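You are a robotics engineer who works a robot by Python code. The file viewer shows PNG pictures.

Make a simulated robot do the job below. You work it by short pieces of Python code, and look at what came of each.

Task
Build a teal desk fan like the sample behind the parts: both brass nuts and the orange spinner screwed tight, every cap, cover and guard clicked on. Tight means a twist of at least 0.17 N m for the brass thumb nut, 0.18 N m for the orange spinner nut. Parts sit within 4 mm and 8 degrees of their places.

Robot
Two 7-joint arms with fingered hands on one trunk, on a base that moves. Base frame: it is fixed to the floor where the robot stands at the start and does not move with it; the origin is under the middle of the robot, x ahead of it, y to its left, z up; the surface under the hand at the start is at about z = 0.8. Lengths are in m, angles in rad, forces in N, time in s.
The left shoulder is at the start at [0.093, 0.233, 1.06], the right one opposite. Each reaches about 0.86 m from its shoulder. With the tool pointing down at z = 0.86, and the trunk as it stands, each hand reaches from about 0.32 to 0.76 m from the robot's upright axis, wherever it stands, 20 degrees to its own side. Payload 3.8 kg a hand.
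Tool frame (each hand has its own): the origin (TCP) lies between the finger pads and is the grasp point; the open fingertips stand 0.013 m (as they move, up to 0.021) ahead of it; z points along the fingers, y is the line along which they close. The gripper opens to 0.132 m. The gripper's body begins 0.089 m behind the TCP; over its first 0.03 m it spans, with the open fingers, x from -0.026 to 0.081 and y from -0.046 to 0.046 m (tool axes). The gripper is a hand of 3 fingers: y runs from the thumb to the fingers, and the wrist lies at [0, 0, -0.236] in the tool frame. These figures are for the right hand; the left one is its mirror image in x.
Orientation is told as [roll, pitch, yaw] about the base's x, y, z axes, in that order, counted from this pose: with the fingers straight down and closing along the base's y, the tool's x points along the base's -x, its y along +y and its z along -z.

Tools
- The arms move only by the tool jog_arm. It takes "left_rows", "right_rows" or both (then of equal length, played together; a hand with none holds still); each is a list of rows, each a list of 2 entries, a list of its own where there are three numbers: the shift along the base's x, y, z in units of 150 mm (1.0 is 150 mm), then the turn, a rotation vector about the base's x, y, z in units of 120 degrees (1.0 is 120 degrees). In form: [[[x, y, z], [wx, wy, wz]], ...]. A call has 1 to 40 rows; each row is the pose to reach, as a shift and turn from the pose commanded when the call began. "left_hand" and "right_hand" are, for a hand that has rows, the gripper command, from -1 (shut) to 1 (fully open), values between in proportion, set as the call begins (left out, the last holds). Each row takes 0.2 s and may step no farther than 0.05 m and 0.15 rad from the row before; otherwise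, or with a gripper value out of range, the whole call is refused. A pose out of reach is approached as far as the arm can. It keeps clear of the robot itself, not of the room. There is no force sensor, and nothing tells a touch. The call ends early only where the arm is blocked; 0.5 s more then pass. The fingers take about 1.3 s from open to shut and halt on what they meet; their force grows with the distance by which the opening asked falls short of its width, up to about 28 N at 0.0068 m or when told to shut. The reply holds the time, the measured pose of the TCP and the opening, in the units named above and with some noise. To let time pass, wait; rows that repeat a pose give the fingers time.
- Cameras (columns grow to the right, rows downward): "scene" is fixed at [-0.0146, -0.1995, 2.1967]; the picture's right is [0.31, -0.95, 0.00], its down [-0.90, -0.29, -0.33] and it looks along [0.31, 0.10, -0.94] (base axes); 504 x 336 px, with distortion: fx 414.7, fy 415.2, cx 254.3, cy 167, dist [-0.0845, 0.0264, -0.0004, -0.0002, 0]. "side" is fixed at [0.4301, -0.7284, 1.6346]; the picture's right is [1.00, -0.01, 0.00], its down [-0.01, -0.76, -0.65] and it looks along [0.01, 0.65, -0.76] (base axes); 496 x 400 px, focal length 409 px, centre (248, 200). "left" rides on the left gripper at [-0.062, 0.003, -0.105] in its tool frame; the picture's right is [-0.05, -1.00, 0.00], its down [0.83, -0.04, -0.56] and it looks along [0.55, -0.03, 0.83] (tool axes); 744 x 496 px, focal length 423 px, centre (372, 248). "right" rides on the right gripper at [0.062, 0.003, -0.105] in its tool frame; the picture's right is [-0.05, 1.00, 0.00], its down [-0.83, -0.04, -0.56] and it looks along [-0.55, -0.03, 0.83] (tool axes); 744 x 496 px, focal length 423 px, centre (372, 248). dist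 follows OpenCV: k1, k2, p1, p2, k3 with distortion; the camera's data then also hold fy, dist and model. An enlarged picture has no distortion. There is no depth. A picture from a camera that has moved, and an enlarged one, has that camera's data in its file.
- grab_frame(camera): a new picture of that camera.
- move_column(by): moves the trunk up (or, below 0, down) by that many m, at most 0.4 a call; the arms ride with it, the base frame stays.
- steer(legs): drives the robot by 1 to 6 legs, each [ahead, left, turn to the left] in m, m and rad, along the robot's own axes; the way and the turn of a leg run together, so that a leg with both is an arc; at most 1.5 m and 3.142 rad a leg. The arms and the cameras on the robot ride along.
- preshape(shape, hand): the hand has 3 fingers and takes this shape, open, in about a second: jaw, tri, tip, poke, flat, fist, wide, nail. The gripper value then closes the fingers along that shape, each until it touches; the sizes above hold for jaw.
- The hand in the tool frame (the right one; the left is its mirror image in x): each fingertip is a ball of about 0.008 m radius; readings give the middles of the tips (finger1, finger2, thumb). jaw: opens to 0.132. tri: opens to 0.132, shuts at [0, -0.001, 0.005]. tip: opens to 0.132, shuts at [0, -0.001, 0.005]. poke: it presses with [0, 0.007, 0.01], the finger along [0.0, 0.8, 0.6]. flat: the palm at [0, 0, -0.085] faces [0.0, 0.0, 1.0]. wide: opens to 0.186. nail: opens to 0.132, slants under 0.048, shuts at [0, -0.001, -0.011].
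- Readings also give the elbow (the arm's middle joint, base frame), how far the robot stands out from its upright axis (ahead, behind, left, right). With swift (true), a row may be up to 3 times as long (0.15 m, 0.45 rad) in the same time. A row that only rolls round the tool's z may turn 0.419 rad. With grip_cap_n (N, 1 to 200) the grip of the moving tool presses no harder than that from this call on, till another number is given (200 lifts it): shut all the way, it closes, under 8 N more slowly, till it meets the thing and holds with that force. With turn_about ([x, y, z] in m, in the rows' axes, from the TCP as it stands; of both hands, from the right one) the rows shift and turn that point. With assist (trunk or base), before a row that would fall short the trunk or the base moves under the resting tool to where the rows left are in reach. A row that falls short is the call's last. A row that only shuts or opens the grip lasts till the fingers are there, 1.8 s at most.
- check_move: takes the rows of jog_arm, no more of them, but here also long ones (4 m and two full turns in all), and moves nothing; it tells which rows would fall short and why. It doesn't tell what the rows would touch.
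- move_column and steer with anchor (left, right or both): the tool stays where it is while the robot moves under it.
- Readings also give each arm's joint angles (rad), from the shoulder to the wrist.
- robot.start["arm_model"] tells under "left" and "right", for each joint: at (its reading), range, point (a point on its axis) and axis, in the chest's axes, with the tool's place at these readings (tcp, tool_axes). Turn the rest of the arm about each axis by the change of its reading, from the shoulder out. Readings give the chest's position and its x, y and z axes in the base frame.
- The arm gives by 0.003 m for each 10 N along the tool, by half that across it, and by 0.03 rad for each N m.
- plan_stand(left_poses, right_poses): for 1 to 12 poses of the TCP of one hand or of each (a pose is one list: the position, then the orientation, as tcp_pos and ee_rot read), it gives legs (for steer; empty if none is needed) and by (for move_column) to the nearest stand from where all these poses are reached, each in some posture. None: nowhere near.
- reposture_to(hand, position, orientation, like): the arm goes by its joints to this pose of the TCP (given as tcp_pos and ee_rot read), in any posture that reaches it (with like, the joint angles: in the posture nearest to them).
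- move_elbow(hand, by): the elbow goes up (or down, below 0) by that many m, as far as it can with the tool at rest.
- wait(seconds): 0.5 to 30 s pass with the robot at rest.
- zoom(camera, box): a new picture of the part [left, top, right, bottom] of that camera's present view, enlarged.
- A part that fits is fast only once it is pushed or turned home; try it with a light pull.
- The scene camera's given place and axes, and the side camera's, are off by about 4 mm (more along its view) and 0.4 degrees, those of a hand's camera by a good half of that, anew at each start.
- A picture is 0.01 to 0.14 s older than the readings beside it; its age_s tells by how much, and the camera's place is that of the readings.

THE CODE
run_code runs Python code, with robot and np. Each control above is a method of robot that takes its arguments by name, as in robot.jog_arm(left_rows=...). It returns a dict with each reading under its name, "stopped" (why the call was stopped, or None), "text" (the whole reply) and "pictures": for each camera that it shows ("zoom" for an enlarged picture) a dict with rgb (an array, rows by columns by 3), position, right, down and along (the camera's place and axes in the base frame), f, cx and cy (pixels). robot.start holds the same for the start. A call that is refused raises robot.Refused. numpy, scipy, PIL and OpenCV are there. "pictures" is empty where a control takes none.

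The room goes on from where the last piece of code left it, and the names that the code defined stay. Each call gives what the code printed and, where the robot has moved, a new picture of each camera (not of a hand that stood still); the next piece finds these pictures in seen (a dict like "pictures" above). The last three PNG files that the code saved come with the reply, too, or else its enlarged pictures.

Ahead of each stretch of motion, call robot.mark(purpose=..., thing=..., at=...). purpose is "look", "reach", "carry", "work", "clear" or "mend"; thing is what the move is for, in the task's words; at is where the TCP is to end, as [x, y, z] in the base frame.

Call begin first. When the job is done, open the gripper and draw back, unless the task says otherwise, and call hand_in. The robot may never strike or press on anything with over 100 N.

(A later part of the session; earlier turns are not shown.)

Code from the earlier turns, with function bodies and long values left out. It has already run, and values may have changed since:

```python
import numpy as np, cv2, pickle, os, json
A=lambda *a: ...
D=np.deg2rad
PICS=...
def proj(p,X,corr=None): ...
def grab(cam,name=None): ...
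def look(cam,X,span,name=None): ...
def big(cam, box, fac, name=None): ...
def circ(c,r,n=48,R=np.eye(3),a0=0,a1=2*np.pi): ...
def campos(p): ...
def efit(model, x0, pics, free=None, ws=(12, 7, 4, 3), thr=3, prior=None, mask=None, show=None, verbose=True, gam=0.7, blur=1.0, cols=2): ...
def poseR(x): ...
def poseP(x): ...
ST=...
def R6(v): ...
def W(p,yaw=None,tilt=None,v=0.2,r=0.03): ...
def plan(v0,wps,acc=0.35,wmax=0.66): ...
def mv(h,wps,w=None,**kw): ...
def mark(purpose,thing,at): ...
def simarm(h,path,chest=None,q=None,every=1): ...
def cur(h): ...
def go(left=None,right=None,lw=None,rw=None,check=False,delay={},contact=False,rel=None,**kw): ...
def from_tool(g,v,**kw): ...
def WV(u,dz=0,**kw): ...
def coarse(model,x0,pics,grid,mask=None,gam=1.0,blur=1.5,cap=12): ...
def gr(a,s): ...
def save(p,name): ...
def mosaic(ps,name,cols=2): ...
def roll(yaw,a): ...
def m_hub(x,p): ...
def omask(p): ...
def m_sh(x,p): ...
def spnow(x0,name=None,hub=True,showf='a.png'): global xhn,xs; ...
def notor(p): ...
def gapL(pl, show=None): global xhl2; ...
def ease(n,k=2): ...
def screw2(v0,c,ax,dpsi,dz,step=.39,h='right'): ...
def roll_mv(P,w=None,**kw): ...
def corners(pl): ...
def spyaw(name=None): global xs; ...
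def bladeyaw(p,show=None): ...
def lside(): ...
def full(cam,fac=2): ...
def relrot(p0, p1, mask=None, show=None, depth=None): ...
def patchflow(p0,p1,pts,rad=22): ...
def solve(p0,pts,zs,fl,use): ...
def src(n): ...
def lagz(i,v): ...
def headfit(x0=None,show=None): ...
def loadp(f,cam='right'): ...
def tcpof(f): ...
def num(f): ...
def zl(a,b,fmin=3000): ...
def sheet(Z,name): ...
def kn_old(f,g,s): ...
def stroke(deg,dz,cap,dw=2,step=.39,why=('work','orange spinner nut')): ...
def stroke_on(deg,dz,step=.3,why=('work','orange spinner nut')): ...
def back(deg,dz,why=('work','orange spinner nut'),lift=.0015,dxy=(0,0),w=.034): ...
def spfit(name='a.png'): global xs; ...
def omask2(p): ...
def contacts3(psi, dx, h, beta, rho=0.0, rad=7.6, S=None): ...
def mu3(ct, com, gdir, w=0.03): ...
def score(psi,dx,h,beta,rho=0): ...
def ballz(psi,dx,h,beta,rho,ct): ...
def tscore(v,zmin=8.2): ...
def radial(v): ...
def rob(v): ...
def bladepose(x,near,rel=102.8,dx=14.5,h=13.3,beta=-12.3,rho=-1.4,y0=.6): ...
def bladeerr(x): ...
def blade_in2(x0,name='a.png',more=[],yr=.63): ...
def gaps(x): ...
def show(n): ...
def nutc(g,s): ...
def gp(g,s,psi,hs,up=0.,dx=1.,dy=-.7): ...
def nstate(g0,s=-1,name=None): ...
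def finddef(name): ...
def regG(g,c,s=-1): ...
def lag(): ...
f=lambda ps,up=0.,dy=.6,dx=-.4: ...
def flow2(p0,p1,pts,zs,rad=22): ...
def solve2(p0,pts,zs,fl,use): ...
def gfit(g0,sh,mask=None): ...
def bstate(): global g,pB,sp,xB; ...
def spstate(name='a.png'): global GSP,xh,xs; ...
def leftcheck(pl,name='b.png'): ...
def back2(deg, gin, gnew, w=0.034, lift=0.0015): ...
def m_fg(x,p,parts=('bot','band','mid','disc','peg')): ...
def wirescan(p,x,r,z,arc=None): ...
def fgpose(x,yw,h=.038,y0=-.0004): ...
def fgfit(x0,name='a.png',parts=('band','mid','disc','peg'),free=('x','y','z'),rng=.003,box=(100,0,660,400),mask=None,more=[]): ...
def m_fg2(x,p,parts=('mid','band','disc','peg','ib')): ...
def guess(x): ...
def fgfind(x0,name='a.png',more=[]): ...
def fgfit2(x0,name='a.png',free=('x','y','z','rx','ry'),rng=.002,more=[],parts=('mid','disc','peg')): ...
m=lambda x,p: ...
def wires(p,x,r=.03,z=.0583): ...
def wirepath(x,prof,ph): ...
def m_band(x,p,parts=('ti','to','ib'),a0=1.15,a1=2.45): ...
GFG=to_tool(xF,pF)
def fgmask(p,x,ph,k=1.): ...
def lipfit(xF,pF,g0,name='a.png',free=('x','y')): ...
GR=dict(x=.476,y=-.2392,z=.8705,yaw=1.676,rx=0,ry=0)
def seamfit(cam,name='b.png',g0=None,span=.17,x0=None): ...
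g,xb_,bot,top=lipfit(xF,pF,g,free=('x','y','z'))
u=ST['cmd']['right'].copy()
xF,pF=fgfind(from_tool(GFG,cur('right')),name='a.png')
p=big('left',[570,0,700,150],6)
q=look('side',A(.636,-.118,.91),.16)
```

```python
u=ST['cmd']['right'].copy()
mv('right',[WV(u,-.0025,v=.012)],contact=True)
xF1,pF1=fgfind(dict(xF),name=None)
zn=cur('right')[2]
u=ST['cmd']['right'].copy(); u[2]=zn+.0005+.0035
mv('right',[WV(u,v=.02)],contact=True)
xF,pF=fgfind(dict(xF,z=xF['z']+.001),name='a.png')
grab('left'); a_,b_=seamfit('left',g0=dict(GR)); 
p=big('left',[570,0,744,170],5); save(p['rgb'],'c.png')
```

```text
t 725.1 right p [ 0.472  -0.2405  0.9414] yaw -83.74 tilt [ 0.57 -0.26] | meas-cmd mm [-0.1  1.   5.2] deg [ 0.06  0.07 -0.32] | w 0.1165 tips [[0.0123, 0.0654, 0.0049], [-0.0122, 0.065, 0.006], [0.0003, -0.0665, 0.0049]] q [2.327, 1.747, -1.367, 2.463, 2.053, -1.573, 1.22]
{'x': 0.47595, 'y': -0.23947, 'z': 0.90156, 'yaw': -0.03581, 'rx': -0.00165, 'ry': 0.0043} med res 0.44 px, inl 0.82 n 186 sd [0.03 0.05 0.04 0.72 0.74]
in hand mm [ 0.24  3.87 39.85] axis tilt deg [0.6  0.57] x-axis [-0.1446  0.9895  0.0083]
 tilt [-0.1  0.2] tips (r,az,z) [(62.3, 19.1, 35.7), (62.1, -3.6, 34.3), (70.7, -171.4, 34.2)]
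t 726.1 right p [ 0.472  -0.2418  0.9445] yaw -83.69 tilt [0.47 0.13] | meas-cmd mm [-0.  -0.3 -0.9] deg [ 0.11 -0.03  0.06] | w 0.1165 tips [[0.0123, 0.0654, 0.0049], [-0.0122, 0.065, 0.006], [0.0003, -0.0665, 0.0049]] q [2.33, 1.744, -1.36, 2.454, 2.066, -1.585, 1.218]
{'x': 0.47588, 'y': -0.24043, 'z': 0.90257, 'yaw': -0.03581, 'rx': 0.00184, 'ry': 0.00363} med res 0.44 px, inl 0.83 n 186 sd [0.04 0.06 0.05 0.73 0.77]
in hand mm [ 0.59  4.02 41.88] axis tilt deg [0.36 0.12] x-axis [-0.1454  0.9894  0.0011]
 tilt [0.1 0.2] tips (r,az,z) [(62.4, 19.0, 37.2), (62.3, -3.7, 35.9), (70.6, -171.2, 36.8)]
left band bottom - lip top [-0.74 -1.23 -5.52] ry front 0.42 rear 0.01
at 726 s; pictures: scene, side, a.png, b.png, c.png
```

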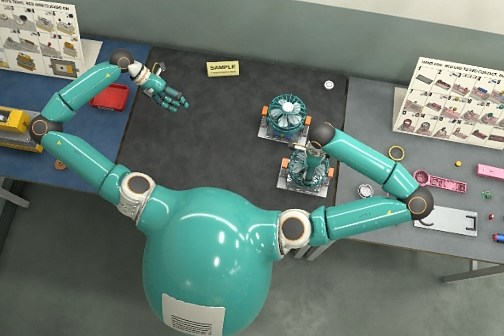

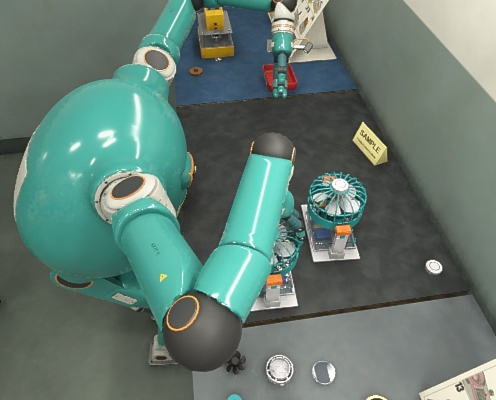

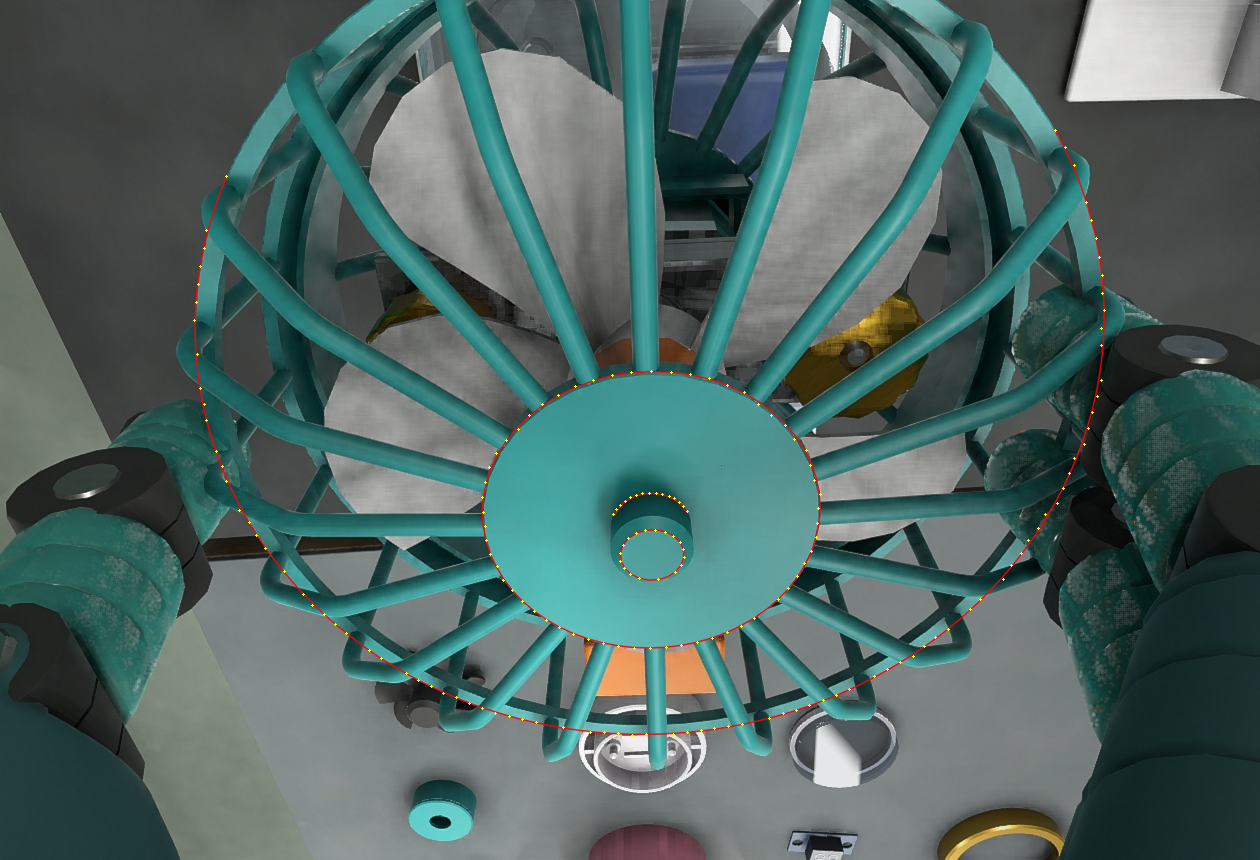

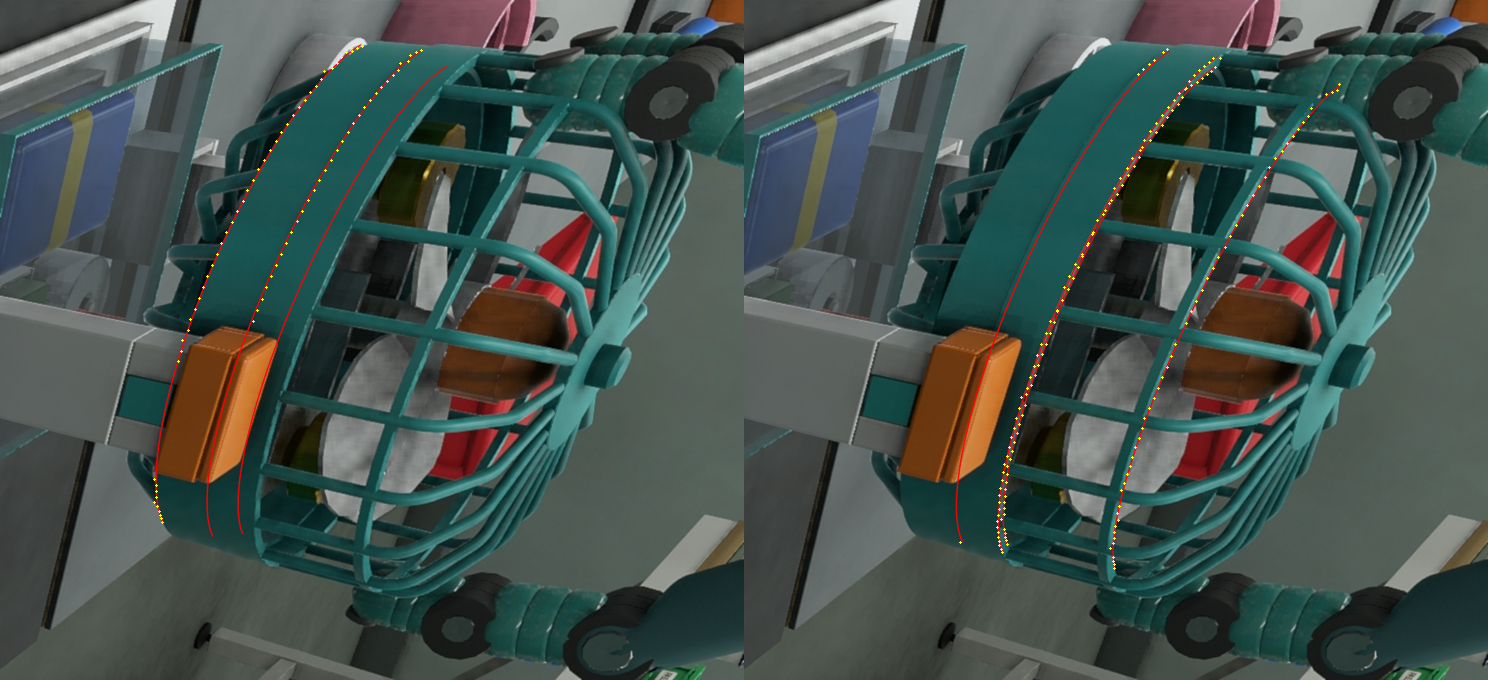

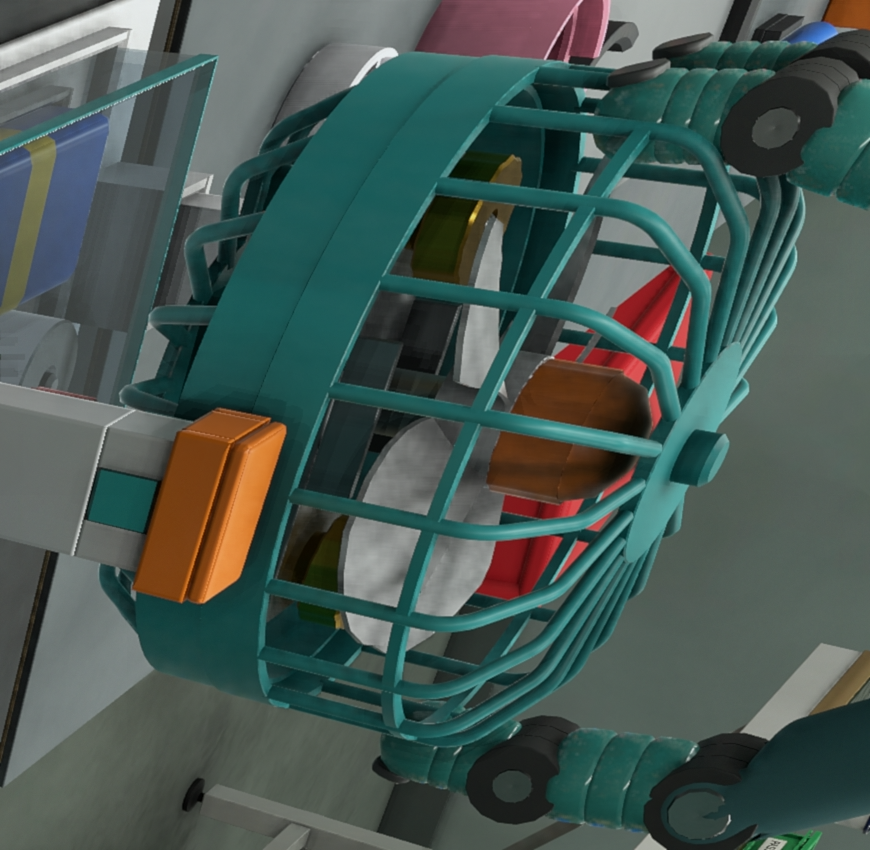

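```python
u=ST['cmd']['right'].copy()
mv('right',[WV(u,.0025,v=.02)],contact=True)
xF,pF=fgfind(dict(xF,z=xF['z']+.001),name=None)
grab('left'); a_,b_=seamfit('left',g0=dict(GR),name='b.png'); print(a_,b_)
p=big('left',[520,0,744,170],5); save(p['rgb'],'c.png')
```

```text
t 726.9 right p [ 0.4722 -0.2419  0.9472] yaw -83.74 tilt [0.51 0.15] | meas-cmd mm [ 0.2 -0.3 -0.7] deg [0.06 0.   0.08] | w 0.1165 tips [[0.0123, 0.0654, 0.0049], [-0.0122, 0.065, 0.006], [0.0003, -0.0665, 0.0049]] q [2.334, 1.744, -1.356, 2.449, 2.073, -1.59, 1.216]
{'x': 0.47596, 'y': -0.24053, 'z': 0.90511, 'yaw': -0.03581, 'rx': 0.00237, 'ry': 0.00422} med res 0.44 px, inl 0.85 n 183 sd [0.03 0.06 0.05 0.73 0.77]
in hand mm [ 0.56  3.96 42.05] axis tilt deg [0.36 0.13] x-axis [-0.1446  0.9895  0.0014]
 tilt [0.1 0.2] tips (r,az,z) [(62.4, 18.9, 37.4), (62.3, -3.7, 36.1), (70.5, -171.3, 37.0)]
left band bottom - lip top [-0.85 -1.34 -4.76] ry front 1.18 rear -0.19
{'x': np.float64(0.4760959215283404), 'y': np.float64(-0.2392), 'z': np.float64(0.875559073529211), 'yaw': 1.676, 'rx': 0, 'ry': np.float64(-0.003323197899121935)} {'x': np.float64(0.47508732161082595), 'y': np.float64(-0.24053497121768683), 'z': np.float64(0.9064867534327596), 'yaw': np.float64(-0.035813006161491225), 'rx': np.float64(0.0023689372438311603), 'ry': np.float64(0.020536439908513813)}
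at 727 s; pictures: scene, side, b.png, c.png
```

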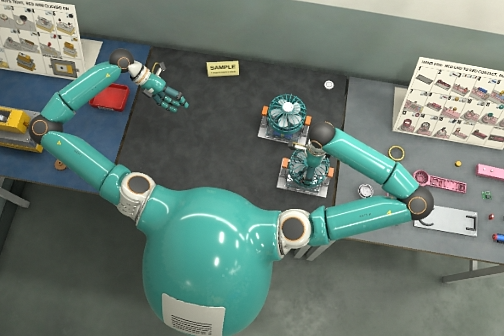

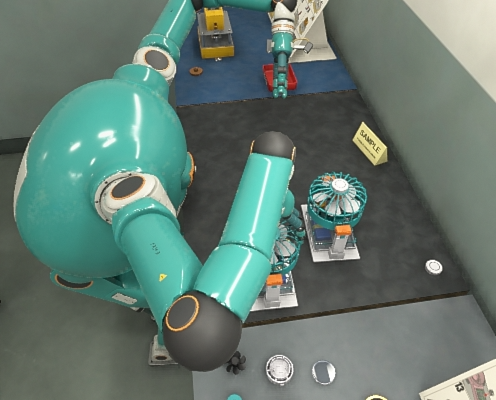

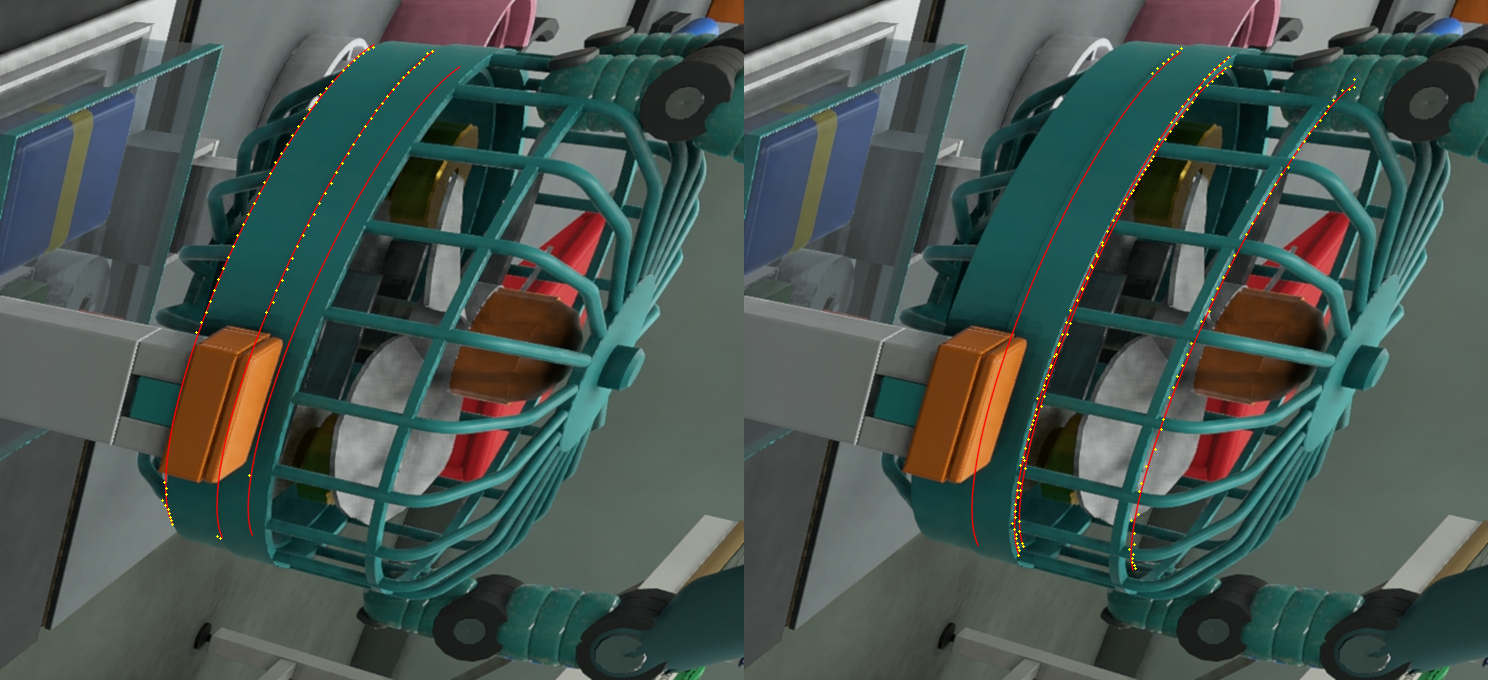

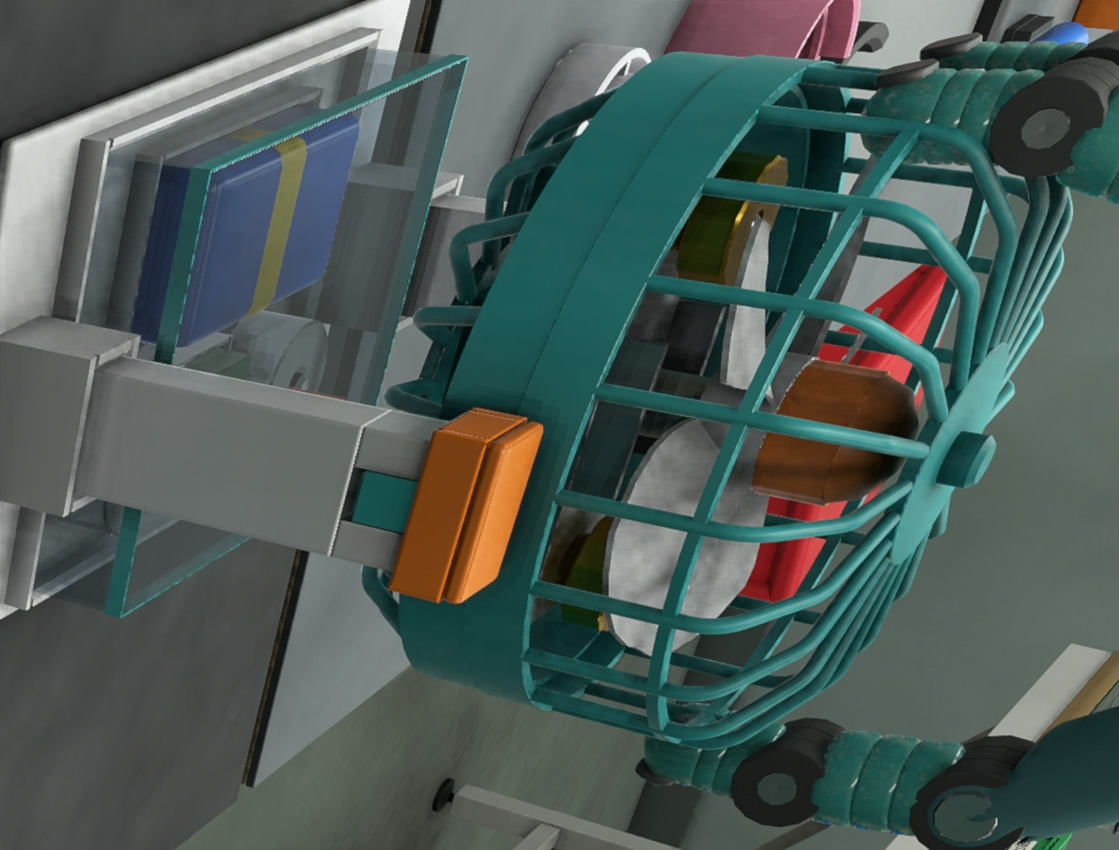

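```python
u=ST['cmd']['right'].copy(); u[2]=.9418
mv('right',[WV(u,v=.02)],contact=True)
mark('clear','front guard',u+A(0,0,.05,0,0,0))
mv('right',np.tile(u,(2,1)),.132,contact=True,grip_cap_n=200)
xF,pF=fgfind(dict(xF,z=.9016),name='a.png')
grab('left'); p=big('left',[520,0,744,170],5); save(p['rgb'],'c.png')
```

```text
t 727.7 right p [ 0.4718 -0.2416  0.9433] yaw -83.70 tilt [0.47 0.11] | meas-cmd mm [-0.2 -0.1  1.5] deg [ 0.1  -0.03  0.05] | w 0.1165 tips [[0.0123, 0.0654, 0.0049], [-0.0122, 0.065, 0.006], [0.0003, -0.0665, 0.0049]] q [2.323, 1.744, -1.358, 2.456, 2.061, -1.581, 1.218]
t 728.8 right p [ 0.4721 -0.2413  0.9423] yaw -83.75 tilt [0.44 0.14] | meas-cmd mm [0.1 0.2 0.5] deg [ 0.05 -0.07  0.07] | w 0.1316 tips [[0.0123, 0.0747, 0.0062], [-0.0122, 0.0739, 0.0045], [0.0005, -0.0746, 0.0039]] q [2.321, 1.744, -1.36, 2.457, 2.059, -1.58, 1.218]
{'x': 0.47562, 'y': -0.24022, 'z': 0.9022, 'yaw': -0.03581, 'rx': -0.00174, 'ry': 0.00018} med res 0.41 px, inl 0.83 n 185 sd [0.03 0.05 0.04 0.71 0.75]
in hand mm [ 0.41  3.68 40.14] axis tilt deg [ 0.55 -0.07] x-axis [-0.1444  0.9895 -0.0026]
 tilt [-0.1  0. ] tips (r,az,z) [(72.0, 17.5, 34.0), (71.4, -2.1, 35.4), (78.2, -171.5, 36.3)]
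at 729 s; pictures: scene, right, side, a.png, c.png
```

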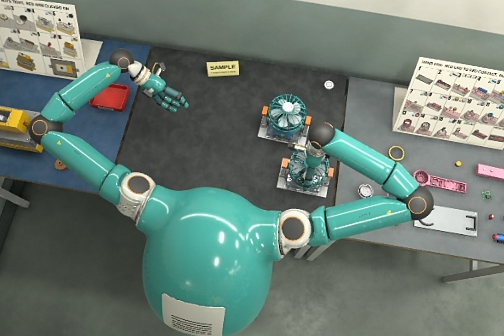

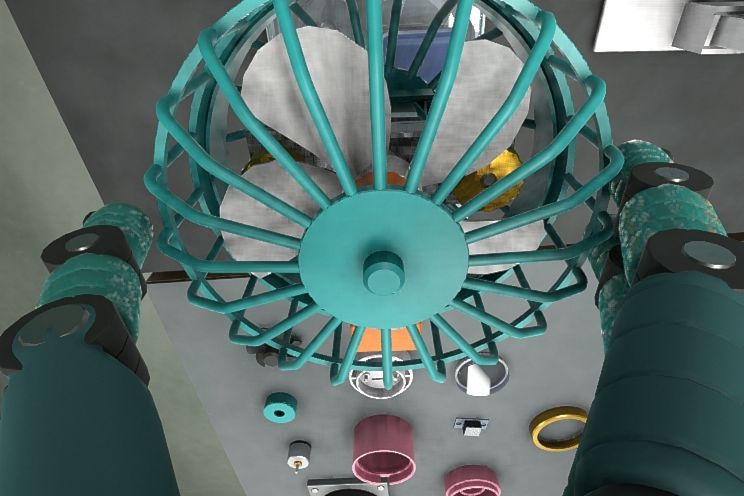

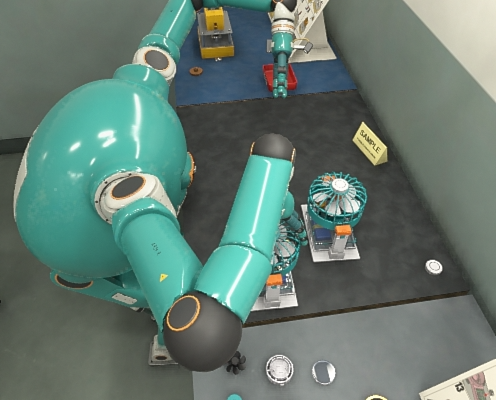

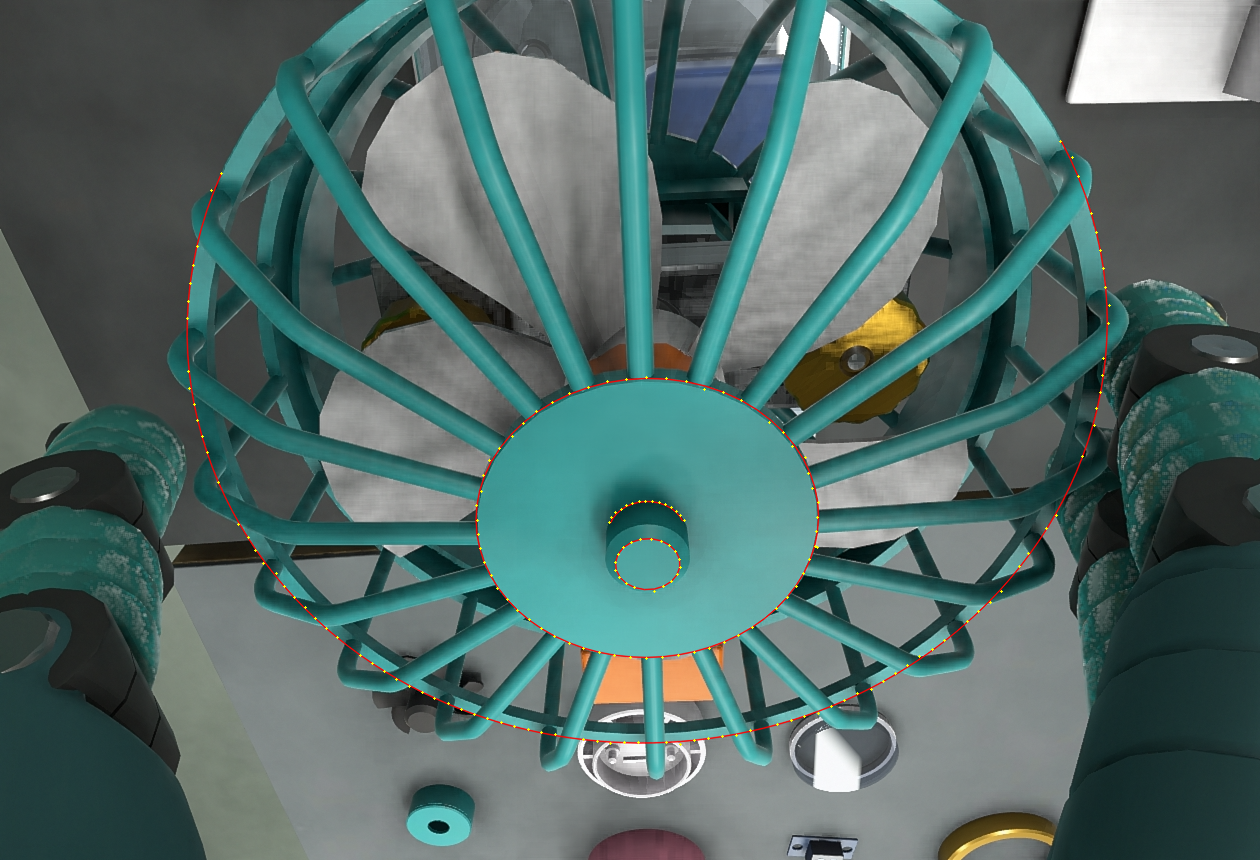

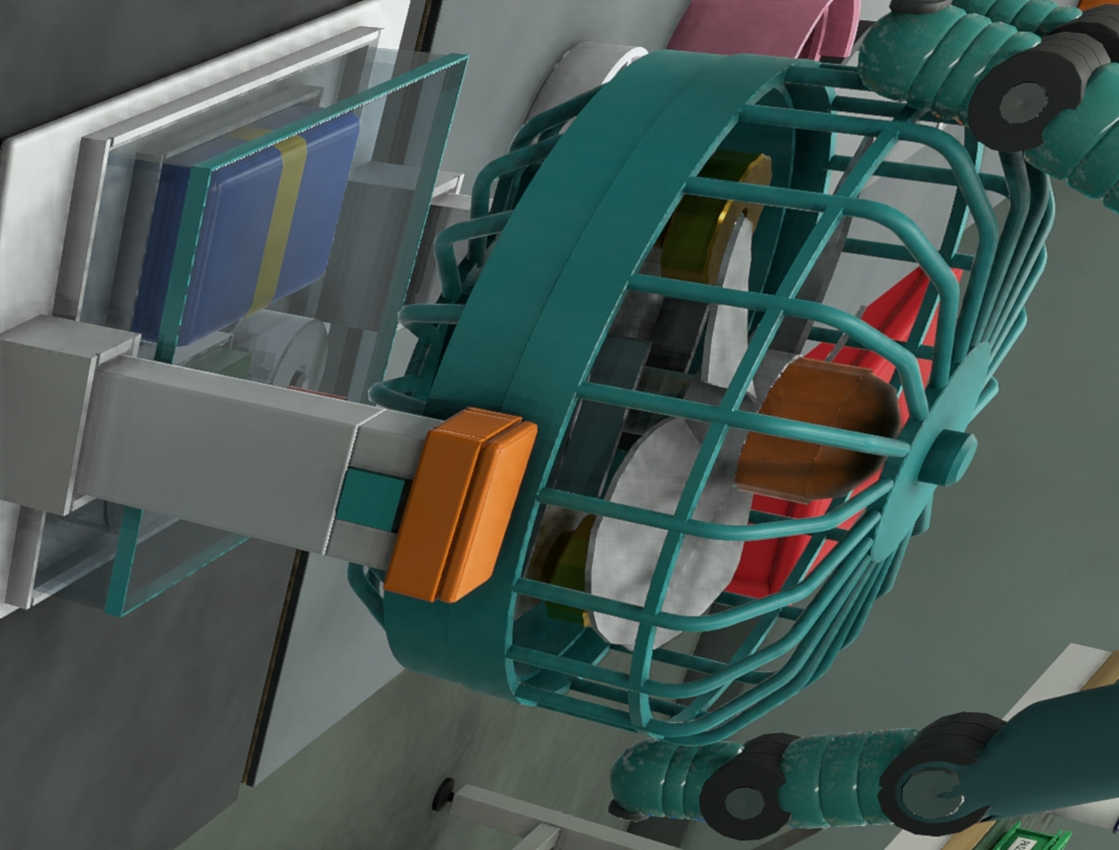

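```python
ST['con']['right']=False
print(ST['r']['text'][:1500])
print([k for k in PICS if 'bd' in k or 'sam' in k])
ps=[look('side',A(.865,-.229,.805),.07),look('scene',A(.865,-.229,.805),.07)]
ims=[p['rgb'] for p in ps]
for k in [k for k in PICS if 'bd' in k]:
    p=PICS[k]; print(k,p['rgb'].shape,np.round(campos(p),3),p['f'],proj(p,A(.865,-.229,.805)))
mosaic(ims,'a.png')
mosaic([PICS[k]['rgb'] for k in PICS if 'bd' in k],'b.png')
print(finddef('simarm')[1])
```

```text
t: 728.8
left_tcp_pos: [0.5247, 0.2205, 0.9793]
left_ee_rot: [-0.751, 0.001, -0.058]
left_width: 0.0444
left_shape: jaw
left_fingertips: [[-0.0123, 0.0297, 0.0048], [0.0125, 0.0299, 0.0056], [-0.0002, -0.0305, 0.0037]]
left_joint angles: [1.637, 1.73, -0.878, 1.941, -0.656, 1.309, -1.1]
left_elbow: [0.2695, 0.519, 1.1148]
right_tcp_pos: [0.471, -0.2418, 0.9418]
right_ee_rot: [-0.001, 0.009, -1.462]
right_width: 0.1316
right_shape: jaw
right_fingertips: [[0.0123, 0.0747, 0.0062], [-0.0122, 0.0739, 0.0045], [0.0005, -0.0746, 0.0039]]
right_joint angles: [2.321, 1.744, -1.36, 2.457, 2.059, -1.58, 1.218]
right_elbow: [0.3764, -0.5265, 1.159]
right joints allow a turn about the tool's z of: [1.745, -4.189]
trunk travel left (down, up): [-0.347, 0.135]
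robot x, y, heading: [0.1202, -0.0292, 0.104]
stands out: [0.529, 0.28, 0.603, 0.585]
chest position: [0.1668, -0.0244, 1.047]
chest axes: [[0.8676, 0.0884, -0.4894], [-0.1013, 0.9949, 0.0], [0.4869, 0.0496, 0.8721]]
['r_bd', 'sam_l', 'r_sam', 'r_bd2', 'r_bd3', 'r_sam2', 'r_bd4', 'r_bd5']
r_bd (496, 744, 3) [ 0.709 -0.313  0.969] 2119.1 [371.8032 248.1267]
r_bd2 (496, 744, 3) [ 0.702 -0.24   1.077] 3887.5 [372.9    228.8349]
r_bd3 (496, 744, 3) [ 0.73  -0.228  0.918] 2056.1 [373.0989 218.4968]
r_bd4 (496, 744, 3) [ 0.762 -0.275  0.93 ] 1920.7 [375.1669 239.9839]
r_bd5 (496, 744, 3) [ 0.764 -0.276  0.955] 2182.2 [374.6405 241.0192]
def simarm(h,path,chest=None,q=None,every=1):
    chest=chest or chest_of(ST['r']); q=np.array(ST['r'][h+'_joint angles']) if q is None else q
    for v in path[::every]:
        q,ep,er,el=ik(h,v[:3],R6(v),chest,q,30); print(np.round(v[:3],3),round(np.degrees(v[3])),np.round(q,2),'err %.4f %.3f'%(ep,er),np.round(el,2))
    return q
at 729 s; pictures: a.png, b.png
```

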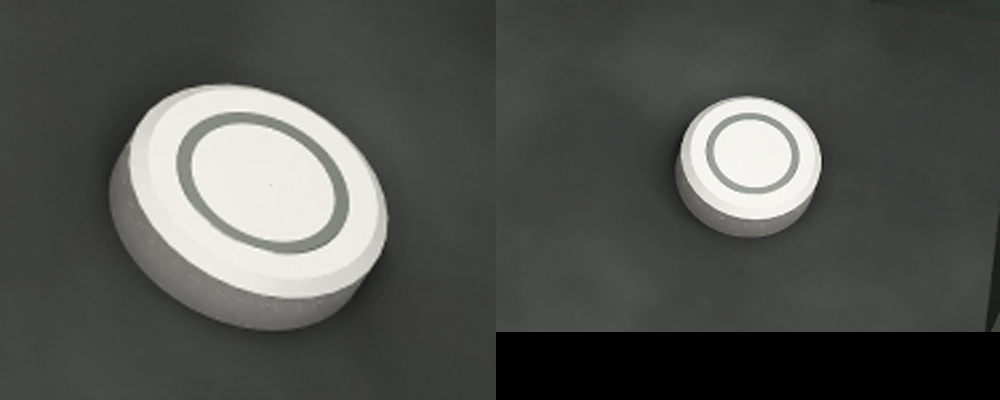

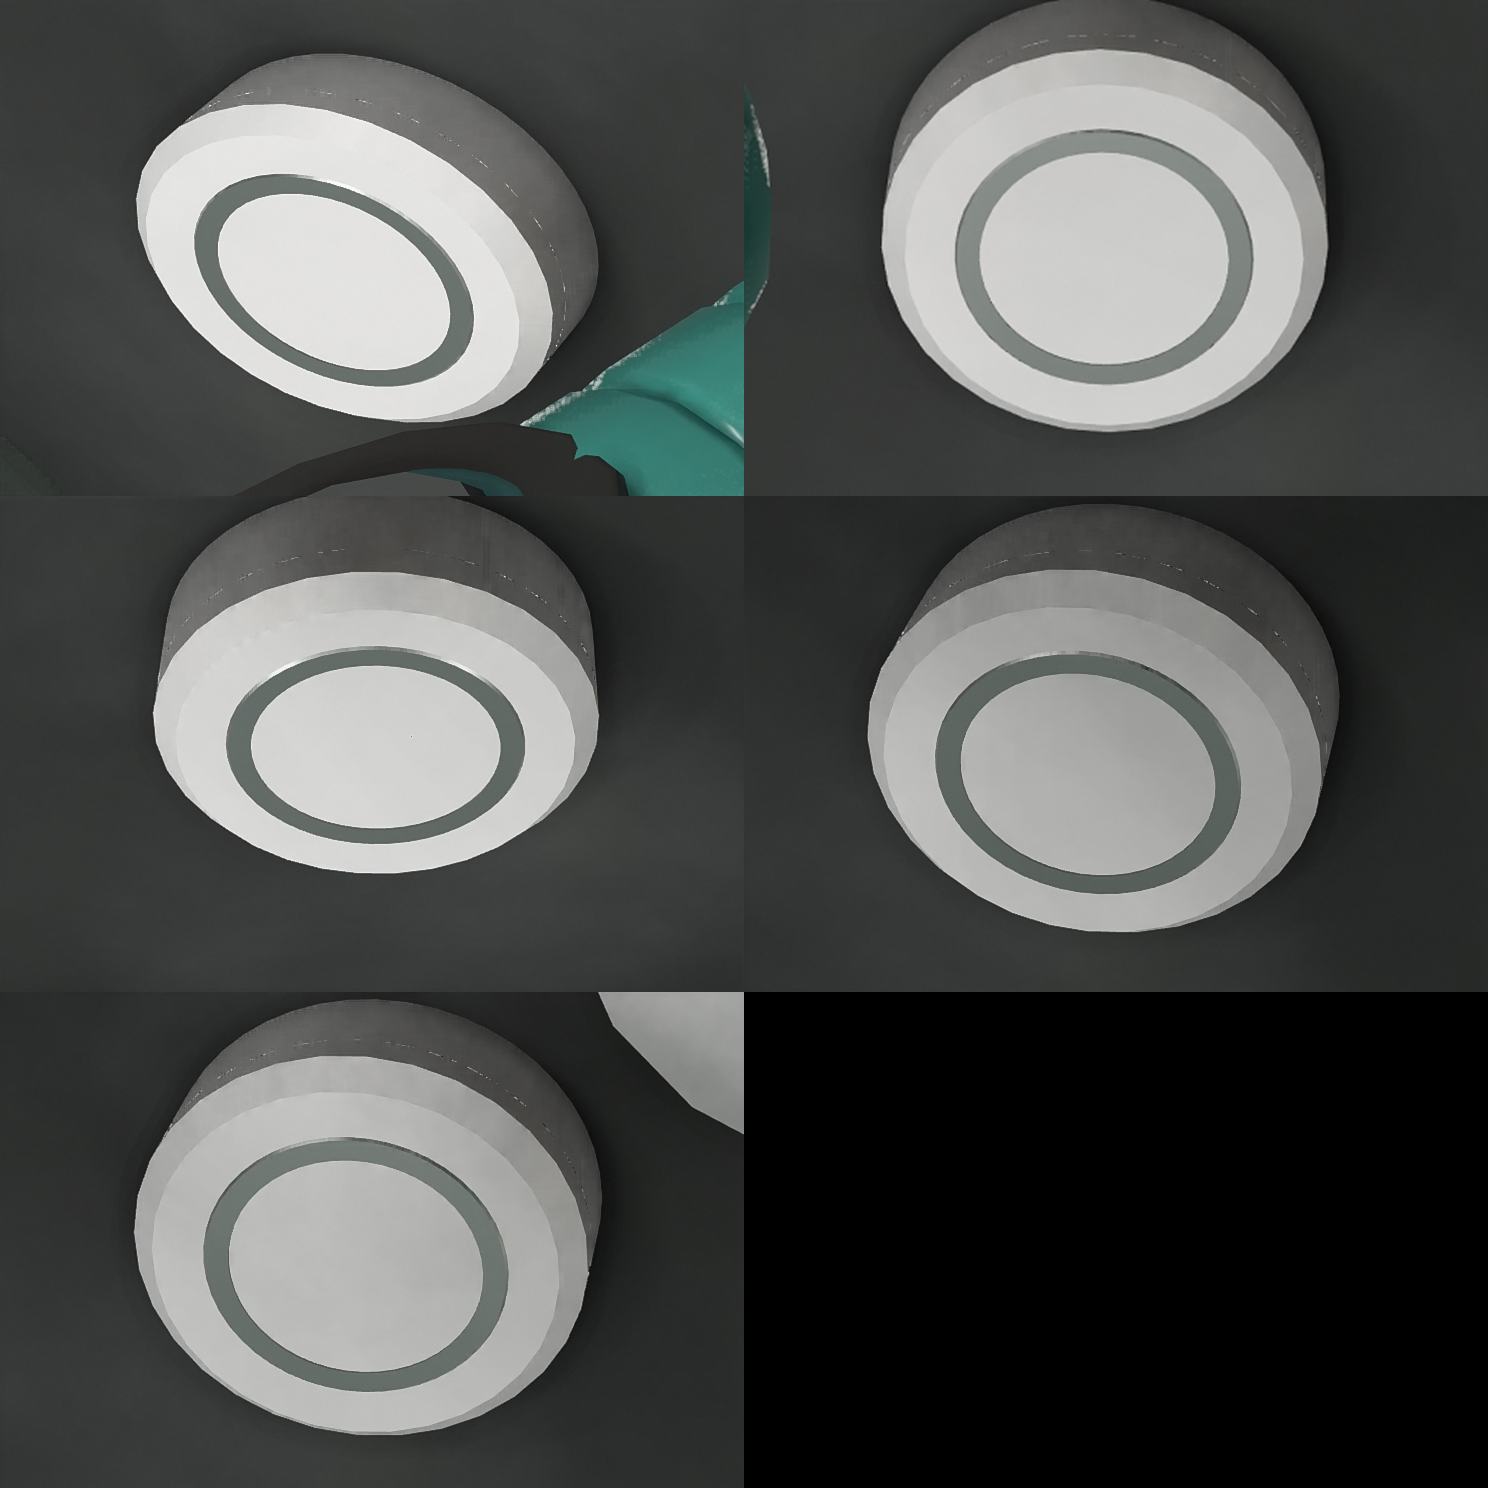

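```python
BD=dict(r=.0178,h1=.0100,h2=.0120,r2=.0158,r3=.0098)
def m_bd(x,p,bot=True):
    d={k:x.get(k,BD[k]) for k in BD}; c=poseP(x); R=poseR(x); v=R.T@(campos(p)-c); a=np.arctan2(v[1],v[0])
    o=[circ(c+R[:,2]*d['h1'],d['r'],40,R,a-1.7,a+1.7),circ(c+R[:,2]*d['h2'],d['r2'],40,R,a-1.6,a+1.6),circ(c+R[:,2]*d['h2'],d['r3'],48,R)]
    if bot: o.append(circ(c,d['r'],30,R,a-1.1,a+1.1))
    return o
res=[]; sh=[]
for k in ['r_bd','r_bd2','r_bd3','r_bd4','r_bd5']:
    p=PICS[k]; x=dict(x=.865,y=-.229,z=.8003,**BD)
    x=coarse(m_bd,x,[p],dict(x=gr(.006,.0003),y=gr(.006,.0003)),None,gam=1.,blur=3)
    x=efit(m_bd,x,[p],free=['x','y']+list(BD),ws=(14,10,6,4),gam=.7,thr=1,show=sh); res.append(x)
mosaic(sh,'a.png')
```

```text
{'x': 0.86452, 'y': -0.22928, 'z': 0.8003, 'r': 0.01793, 'h1': 0.009, 'h2': 0.01109, 'r2': 0.01595, 'r3': 0.00993} med res 0.18 px, inl 1.00 n 154 sd [0.04 0.02 0.03 0.04 0.05 0.02 0.02]
{'x': 0.86421, 'y': -0.22997, 'z': 0.8003, 'r': 0.01789, 'h1': 0.00902, 'h2': 0.01104, 'r2': 0.0159, 'r3': 0.00991} med res 0.21 px, inl 1.00 n 155 sd [0.05 0.01 0.03 0.07 0.08 0.02 0.01]
{'x': 0.86176, 'y': -0.22866, 'z': 0.8003, 'r': 0.01761, 'h1': 0.00886, 'h2': 0.01087, 'r2': 0.01566, 'r3': 0.00974} med res 0.27 px, inl 0.99 n 150 sd [0.06 0.01 0.03 0.04 0.05 0.02 0.02]
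{'x': 0.8646, 'y': -0.23034, 'z': 0.8003, 'r': 0.01779, 'h1': 0.00894, 'h2': 0.01099, 'r2': 0.01583, 'r3': 0.00985} med res 0.19 px, inl 1.00 n 162 sd [0.04 0.02 0.03 0.04 0.05 0.02 0.02]
{'x': 0.86427, 'y': -0.22975, 'z': 0.8003, 'r': 0.01781, 'h1': 0.00899, 'h2': 0.01099, 'r2': 0.01582, 'r3': 0.00986} med res 0.22 px, inl 1.00 n 162 sd [0.04 0.02 0.03 0.05 0.06 0.02 0.02]
at 729 s; pictures: a.png
```

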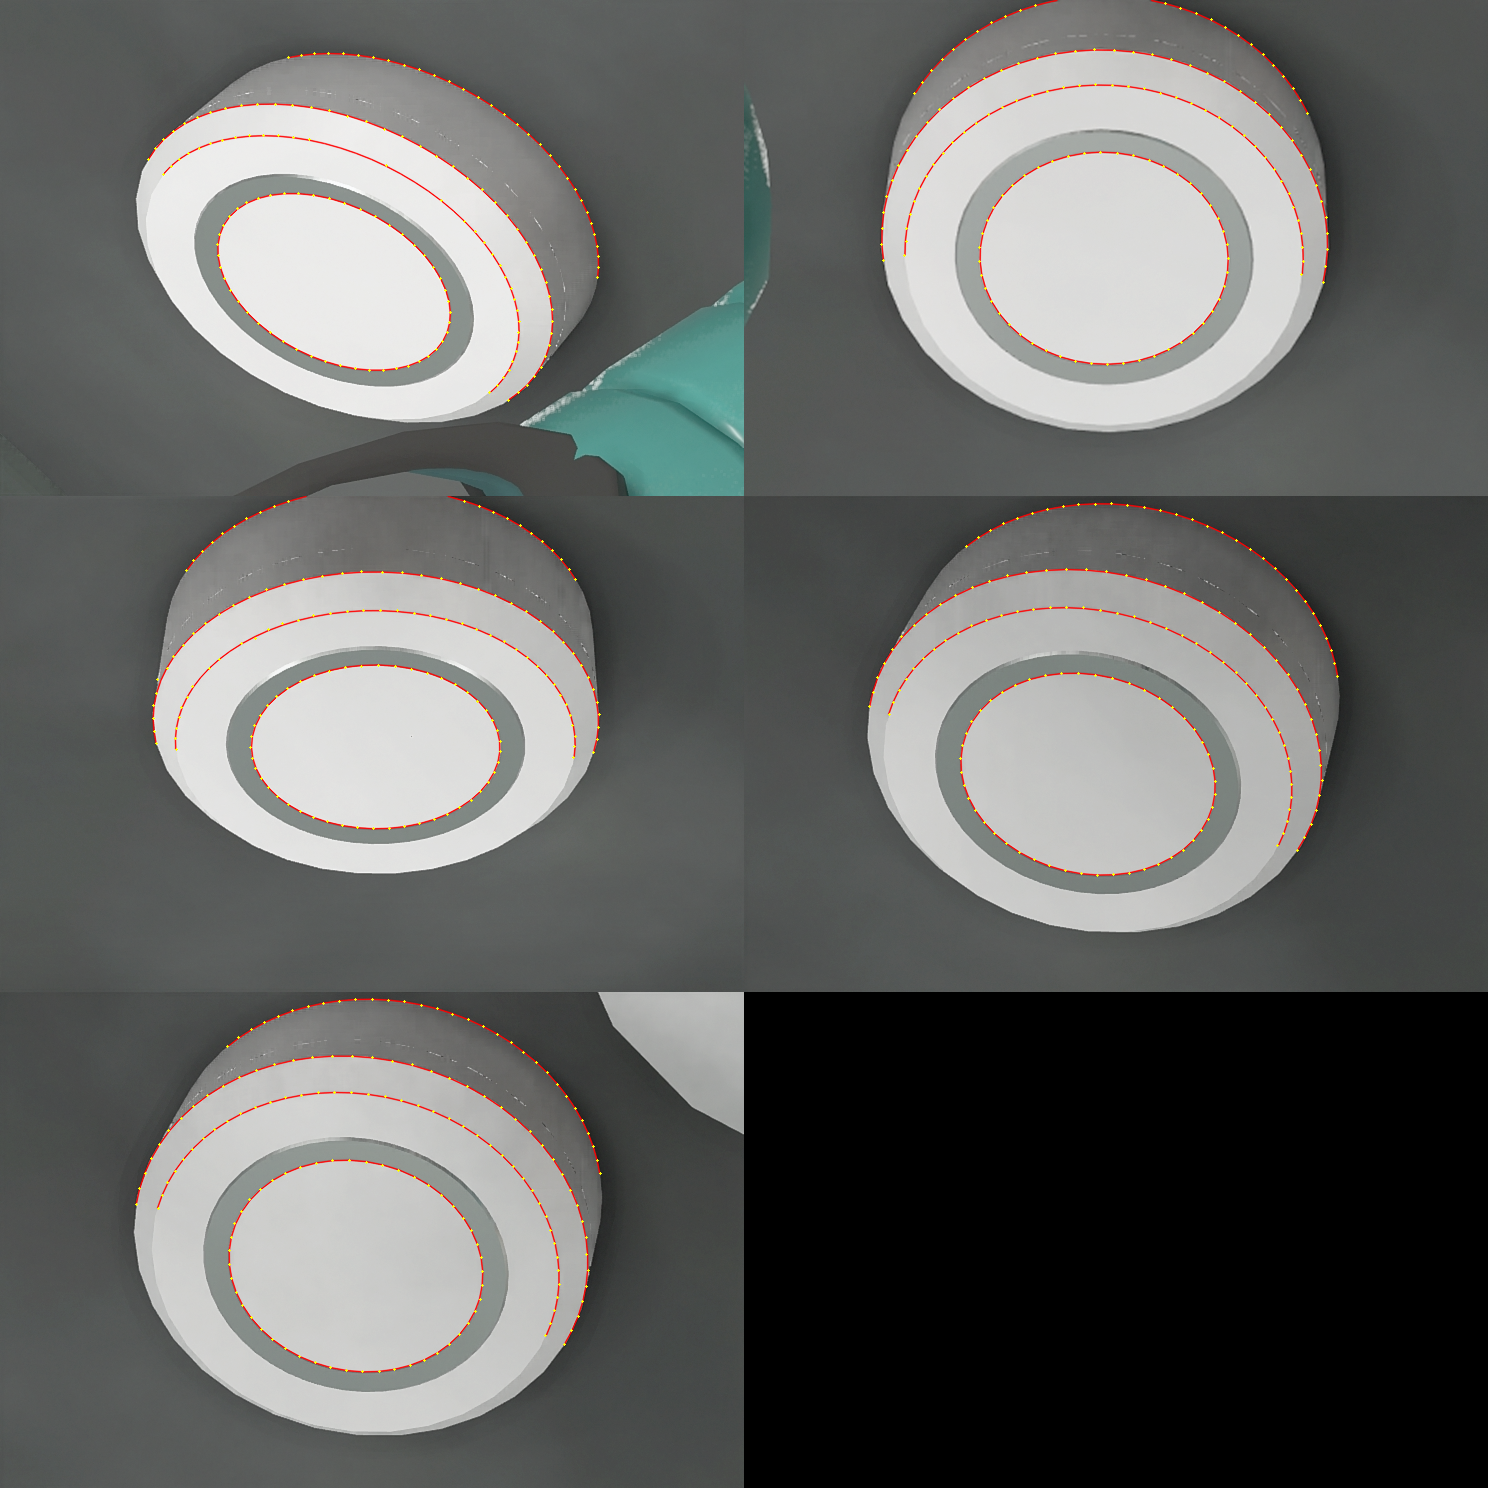

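```python
BD.update(r=.0179,h1=.009,h2=.01105,r2=.0159,r3=.0099)
B0=A(.8644,-.2298,.8003)
u0=ST['cmd']['right'].copy()
def bdpose(B,psi,lean,h=.0135):
    ti=A(0,-D(lean))+A(*roll(D(psi),D(1.5))); v=np.r_[0,0,0,D(psi),ti]; R=R6(v); v[:3]=B+A(0,0,h-.005)-R@A(0,.0012,.005); return v
def bdpath(v,hov=.035):
    return [WV(u0,.045,v=.12,r=.02),W(A(.54,-.275,1.005),u0[3]+.2*(v[3]-u0[3]),v=.24,r=.05),W(A(.73,-.275,.99),v[3],(v[4],-D(8)),v=.24,r=.08),W(v[:3]+A(-.01,0,hov),v[3],(v[4],v[5]-D(2)),v=.15),WV(v,v=.05)]
for psi in (0,-30,30):
    for lean in (1,3,5):
        v=bdpose(B0,psi,lean); print(psi,lean,end=' '); P=go(right=bdpath(v),check=True)['right']
v=bdpose(B0,0,3); P=plan(u0,bdpath(v)); simarm('right',P);
```

```text
0 1 23 rows: every row is in reach
right fingertips at the last pose, as now bent (base frame): [[0.852, -0.156, 0.81], [0.876, -0.157, 0.811], [0.864, -0.306, 0.808]]
0 3 23 rows: every row is in reach
right fingertips at the last pose, as now bent (base frame): [[0.852, -0.156, 0.809], [0.876, -0.157, 0.811], [0.864, -0.306, 0.808]]
0 5 23 rows: every row is in reach
right fingertips at the last pose, as now bent (base frame): [[0.852, -0.156, 0.809], [0.876, -0.157, 0.812], [0.864, -0.306, 0.808]]
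-30 1 20 rows: every row is in reach
right fingertips at the last pose, as now bent (base frame): [[0.891, -0.16, 0.81], [0.911, -0.173, 0.812], [0.826, -0.296, 0.807]]
-30 3 20 rows: every row is in reach
right fingertips at the last pose, as now bent (base frame): [[0.891, -0.16, 0.811], [0.911, -0.173, 0.813], [0.826, -0.296, 0.806]]
-30 5 20 rows: every row is in reach
right fingertips at the last pose, as now bent (base frame): [[0.891, -0.16, 0.812], [0.911, -0.173, 0.815], [0.826, -0.296, 0.805]]
30 1 26 rows: right hand would fall short: row 26 (row 26: the arm is stretched; short by 0.006 m and 0.0 rad; the last pose is in reach with the trunk moved by -0.05 m; with assist the robot looks for a place from which the rows are in reach)
right fingertips at the last pose, as now bent (base frame): [[0.817, -0.172, 0.809], [0.838, -0.161, 0.81], [0.902, -0.296, 0.809]]
30 3 26 rows: every row is in reach
right fingertips at the last pose, as now bent (base frame): [[0.817, -0.172, 0.807], [0.838, -0.161, 0.809], [0.902, -0.296, 0.81]]
30 5 26 rows: every row is in reach
right fingertips at the last pose, as now bent (base frame): [[0.817, -0.172, 0.806], [0.838, -0.161, 0.809], [0.902, -0.296, 0.811]]
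[ 0.472 -0.242  0.948] -84 [ 2.28  1.74 -1.29  2.45  2.08 -1.6   1.22] err 0.0000 0.000 [ 0.38 -0.53  1.16]
[ 0.472 -0.242  0.968] -84 [ 2.28  1.73 -1.22  2.41  2.13 -1.66  1.22] err 0.0000 0.000 [ 0.38 -0.52  1.16]
[ 0.487 -0.249  0.991] -80 [ 2.29  1.72 -1.19  2.32  2.15 -1.73  1.11] err 0.0000 0.000 [ 0.38 -0.52  1.16]
[ 0.516 -0.263  0.998] -73 [ 2.28  1.72 -1.21  2.21  2.11 -1.76  0.88] err 0.0000 0.000 [ 0.38 -0.52  1.16]
[ 0.542 -0.27   1.002] -65 [ 2.29  1.7  -1.25  2.13  2.06 -1.77  0.68] err 0.0000 0.000 [ 0.39 -0.52  1.16]
[ 0.564 -0.274  1.002] -58 [ 2.3   1.67 -1.29  2.06  2.03 -1.76  0.5 ] err 0.0000 0.000 [ 0.39 -0.51  1.16]
[ 0.586 -0.275  1.001] -51 [ 2.31  1.65 -1.33  2.    1.99 -1.75  0.32] err 0.0000 0.000 [ 0.4  -0.51  1.16]
[ 0.606 -0.275  1.   ] -44 [ 2.32  1.62 -1.36  1.94  1.96 -1.73  0.16] err 0.0000 0.000 [ 0.41 -0.5   1.17]
[ 0.627 -0.275  0.998] -36 [ 2.32  1.58 -1.39  1.87  1.93 -1.71 -0.01] err 0.0000 0.000 [ 0.42 -0.5   1.17]
[ 0.648 -0.275  0.996] -29 [ 2.32  1.55 -1.41  1.81  1.9  -1.69 -0.17] err 0.0000 0.000 [ 0.43 -0.49  1.17]
[ 0.669 -0.275  0.994] -22 [ 2.32  1.51 -1.43  1.74  1.87 -1.67 -0.34] err 0.0000 0.000 [ 0.44 -0.48  1.17]
[ 0.693 -0.274  0.988] -14 [ 2.3   1.47 -1.45  1.66  1.85 -1.65 -0.51] err 0.0000 0.000 [ 0.45 -0.47  1.16]
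[ 0.723 -0.27   0.977] -7 [ 2.28  1.41 -1.47  1.56  1.82 -1.61 -0.69] err 0.0000 0.000 [ 0.46 -0.46  1.16]
[ 0.753 -0.265  0.958] -2 [ 2.24  1.33 -1.48  1.44  1.79 -1.57 -0.83] err 0.0000 0.000 [ 0.48 -0.44  1.15]
[ 0.776 -0.259  0.938] 0 [ 2.2   1.26 -1.49  1.34  1.78 -1.53 -0.91] err 0.0000 0.000 [ 0.5  -0.42  1.14]
[ 0.795 -0.252  0.916] 0 [ 2.17  1.19 -1.49  1.24  1.77 -1.51 -0.95] err 0.0000 0.000 [ 0.51 -0.41  1.13]
[ 0.813 -0.246  0.895] 0 [ 2.13  1.11 -1.49  1.12  1.76 -1.49 -0.99] err 0.0000 0.000 [ 0.52 -0.39  1.12]
[ 0.832 -0.239  0.874] 0 [ 2.09  1.02 -1.48  0.98  1.75 -1.47 -1.05] err 0.0000 0.000 [ 0.54 -0.37  1.1 ]
[ 0.848 -0.234  0.854] 0 [ 2.06  0.94 -1.47  0.83  1.74 -1.47 -1.12] err 0.0000 0.000 [ 0.55 -0.34  1.09]
[ 0.856 -0.231  0.839] 0 [ 2.04  0.87 -1.45  0.72  1.72 -1.47 -1.18] err 0.0000 0.000 [ 0.55 -0.33  1.08]
[ 0.86  -0.231  0.829] 0 [ 2.02  0.83 -1.43  0.65  1.71 -1.47 -1.21] err 0.0000 0.000 [ 0.55 -0.31  1.07]
[ 0.862 -0.231  0.82 ] 0 [ 2.01  0.79 -1.42  0.57  1.7  -1.47 -1.25] err 0.0000 0.000 [ 0.56 -0.3   1.06]
[ 0.864 -0.231  0.814] 0 [ 2.    0.76 -1.4   0.52  1.69 -1.48 -1.28] err 0.0000 0.000 [ 0.56 -0.29  1.06]
at 729 s; pictures: scene, side
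```

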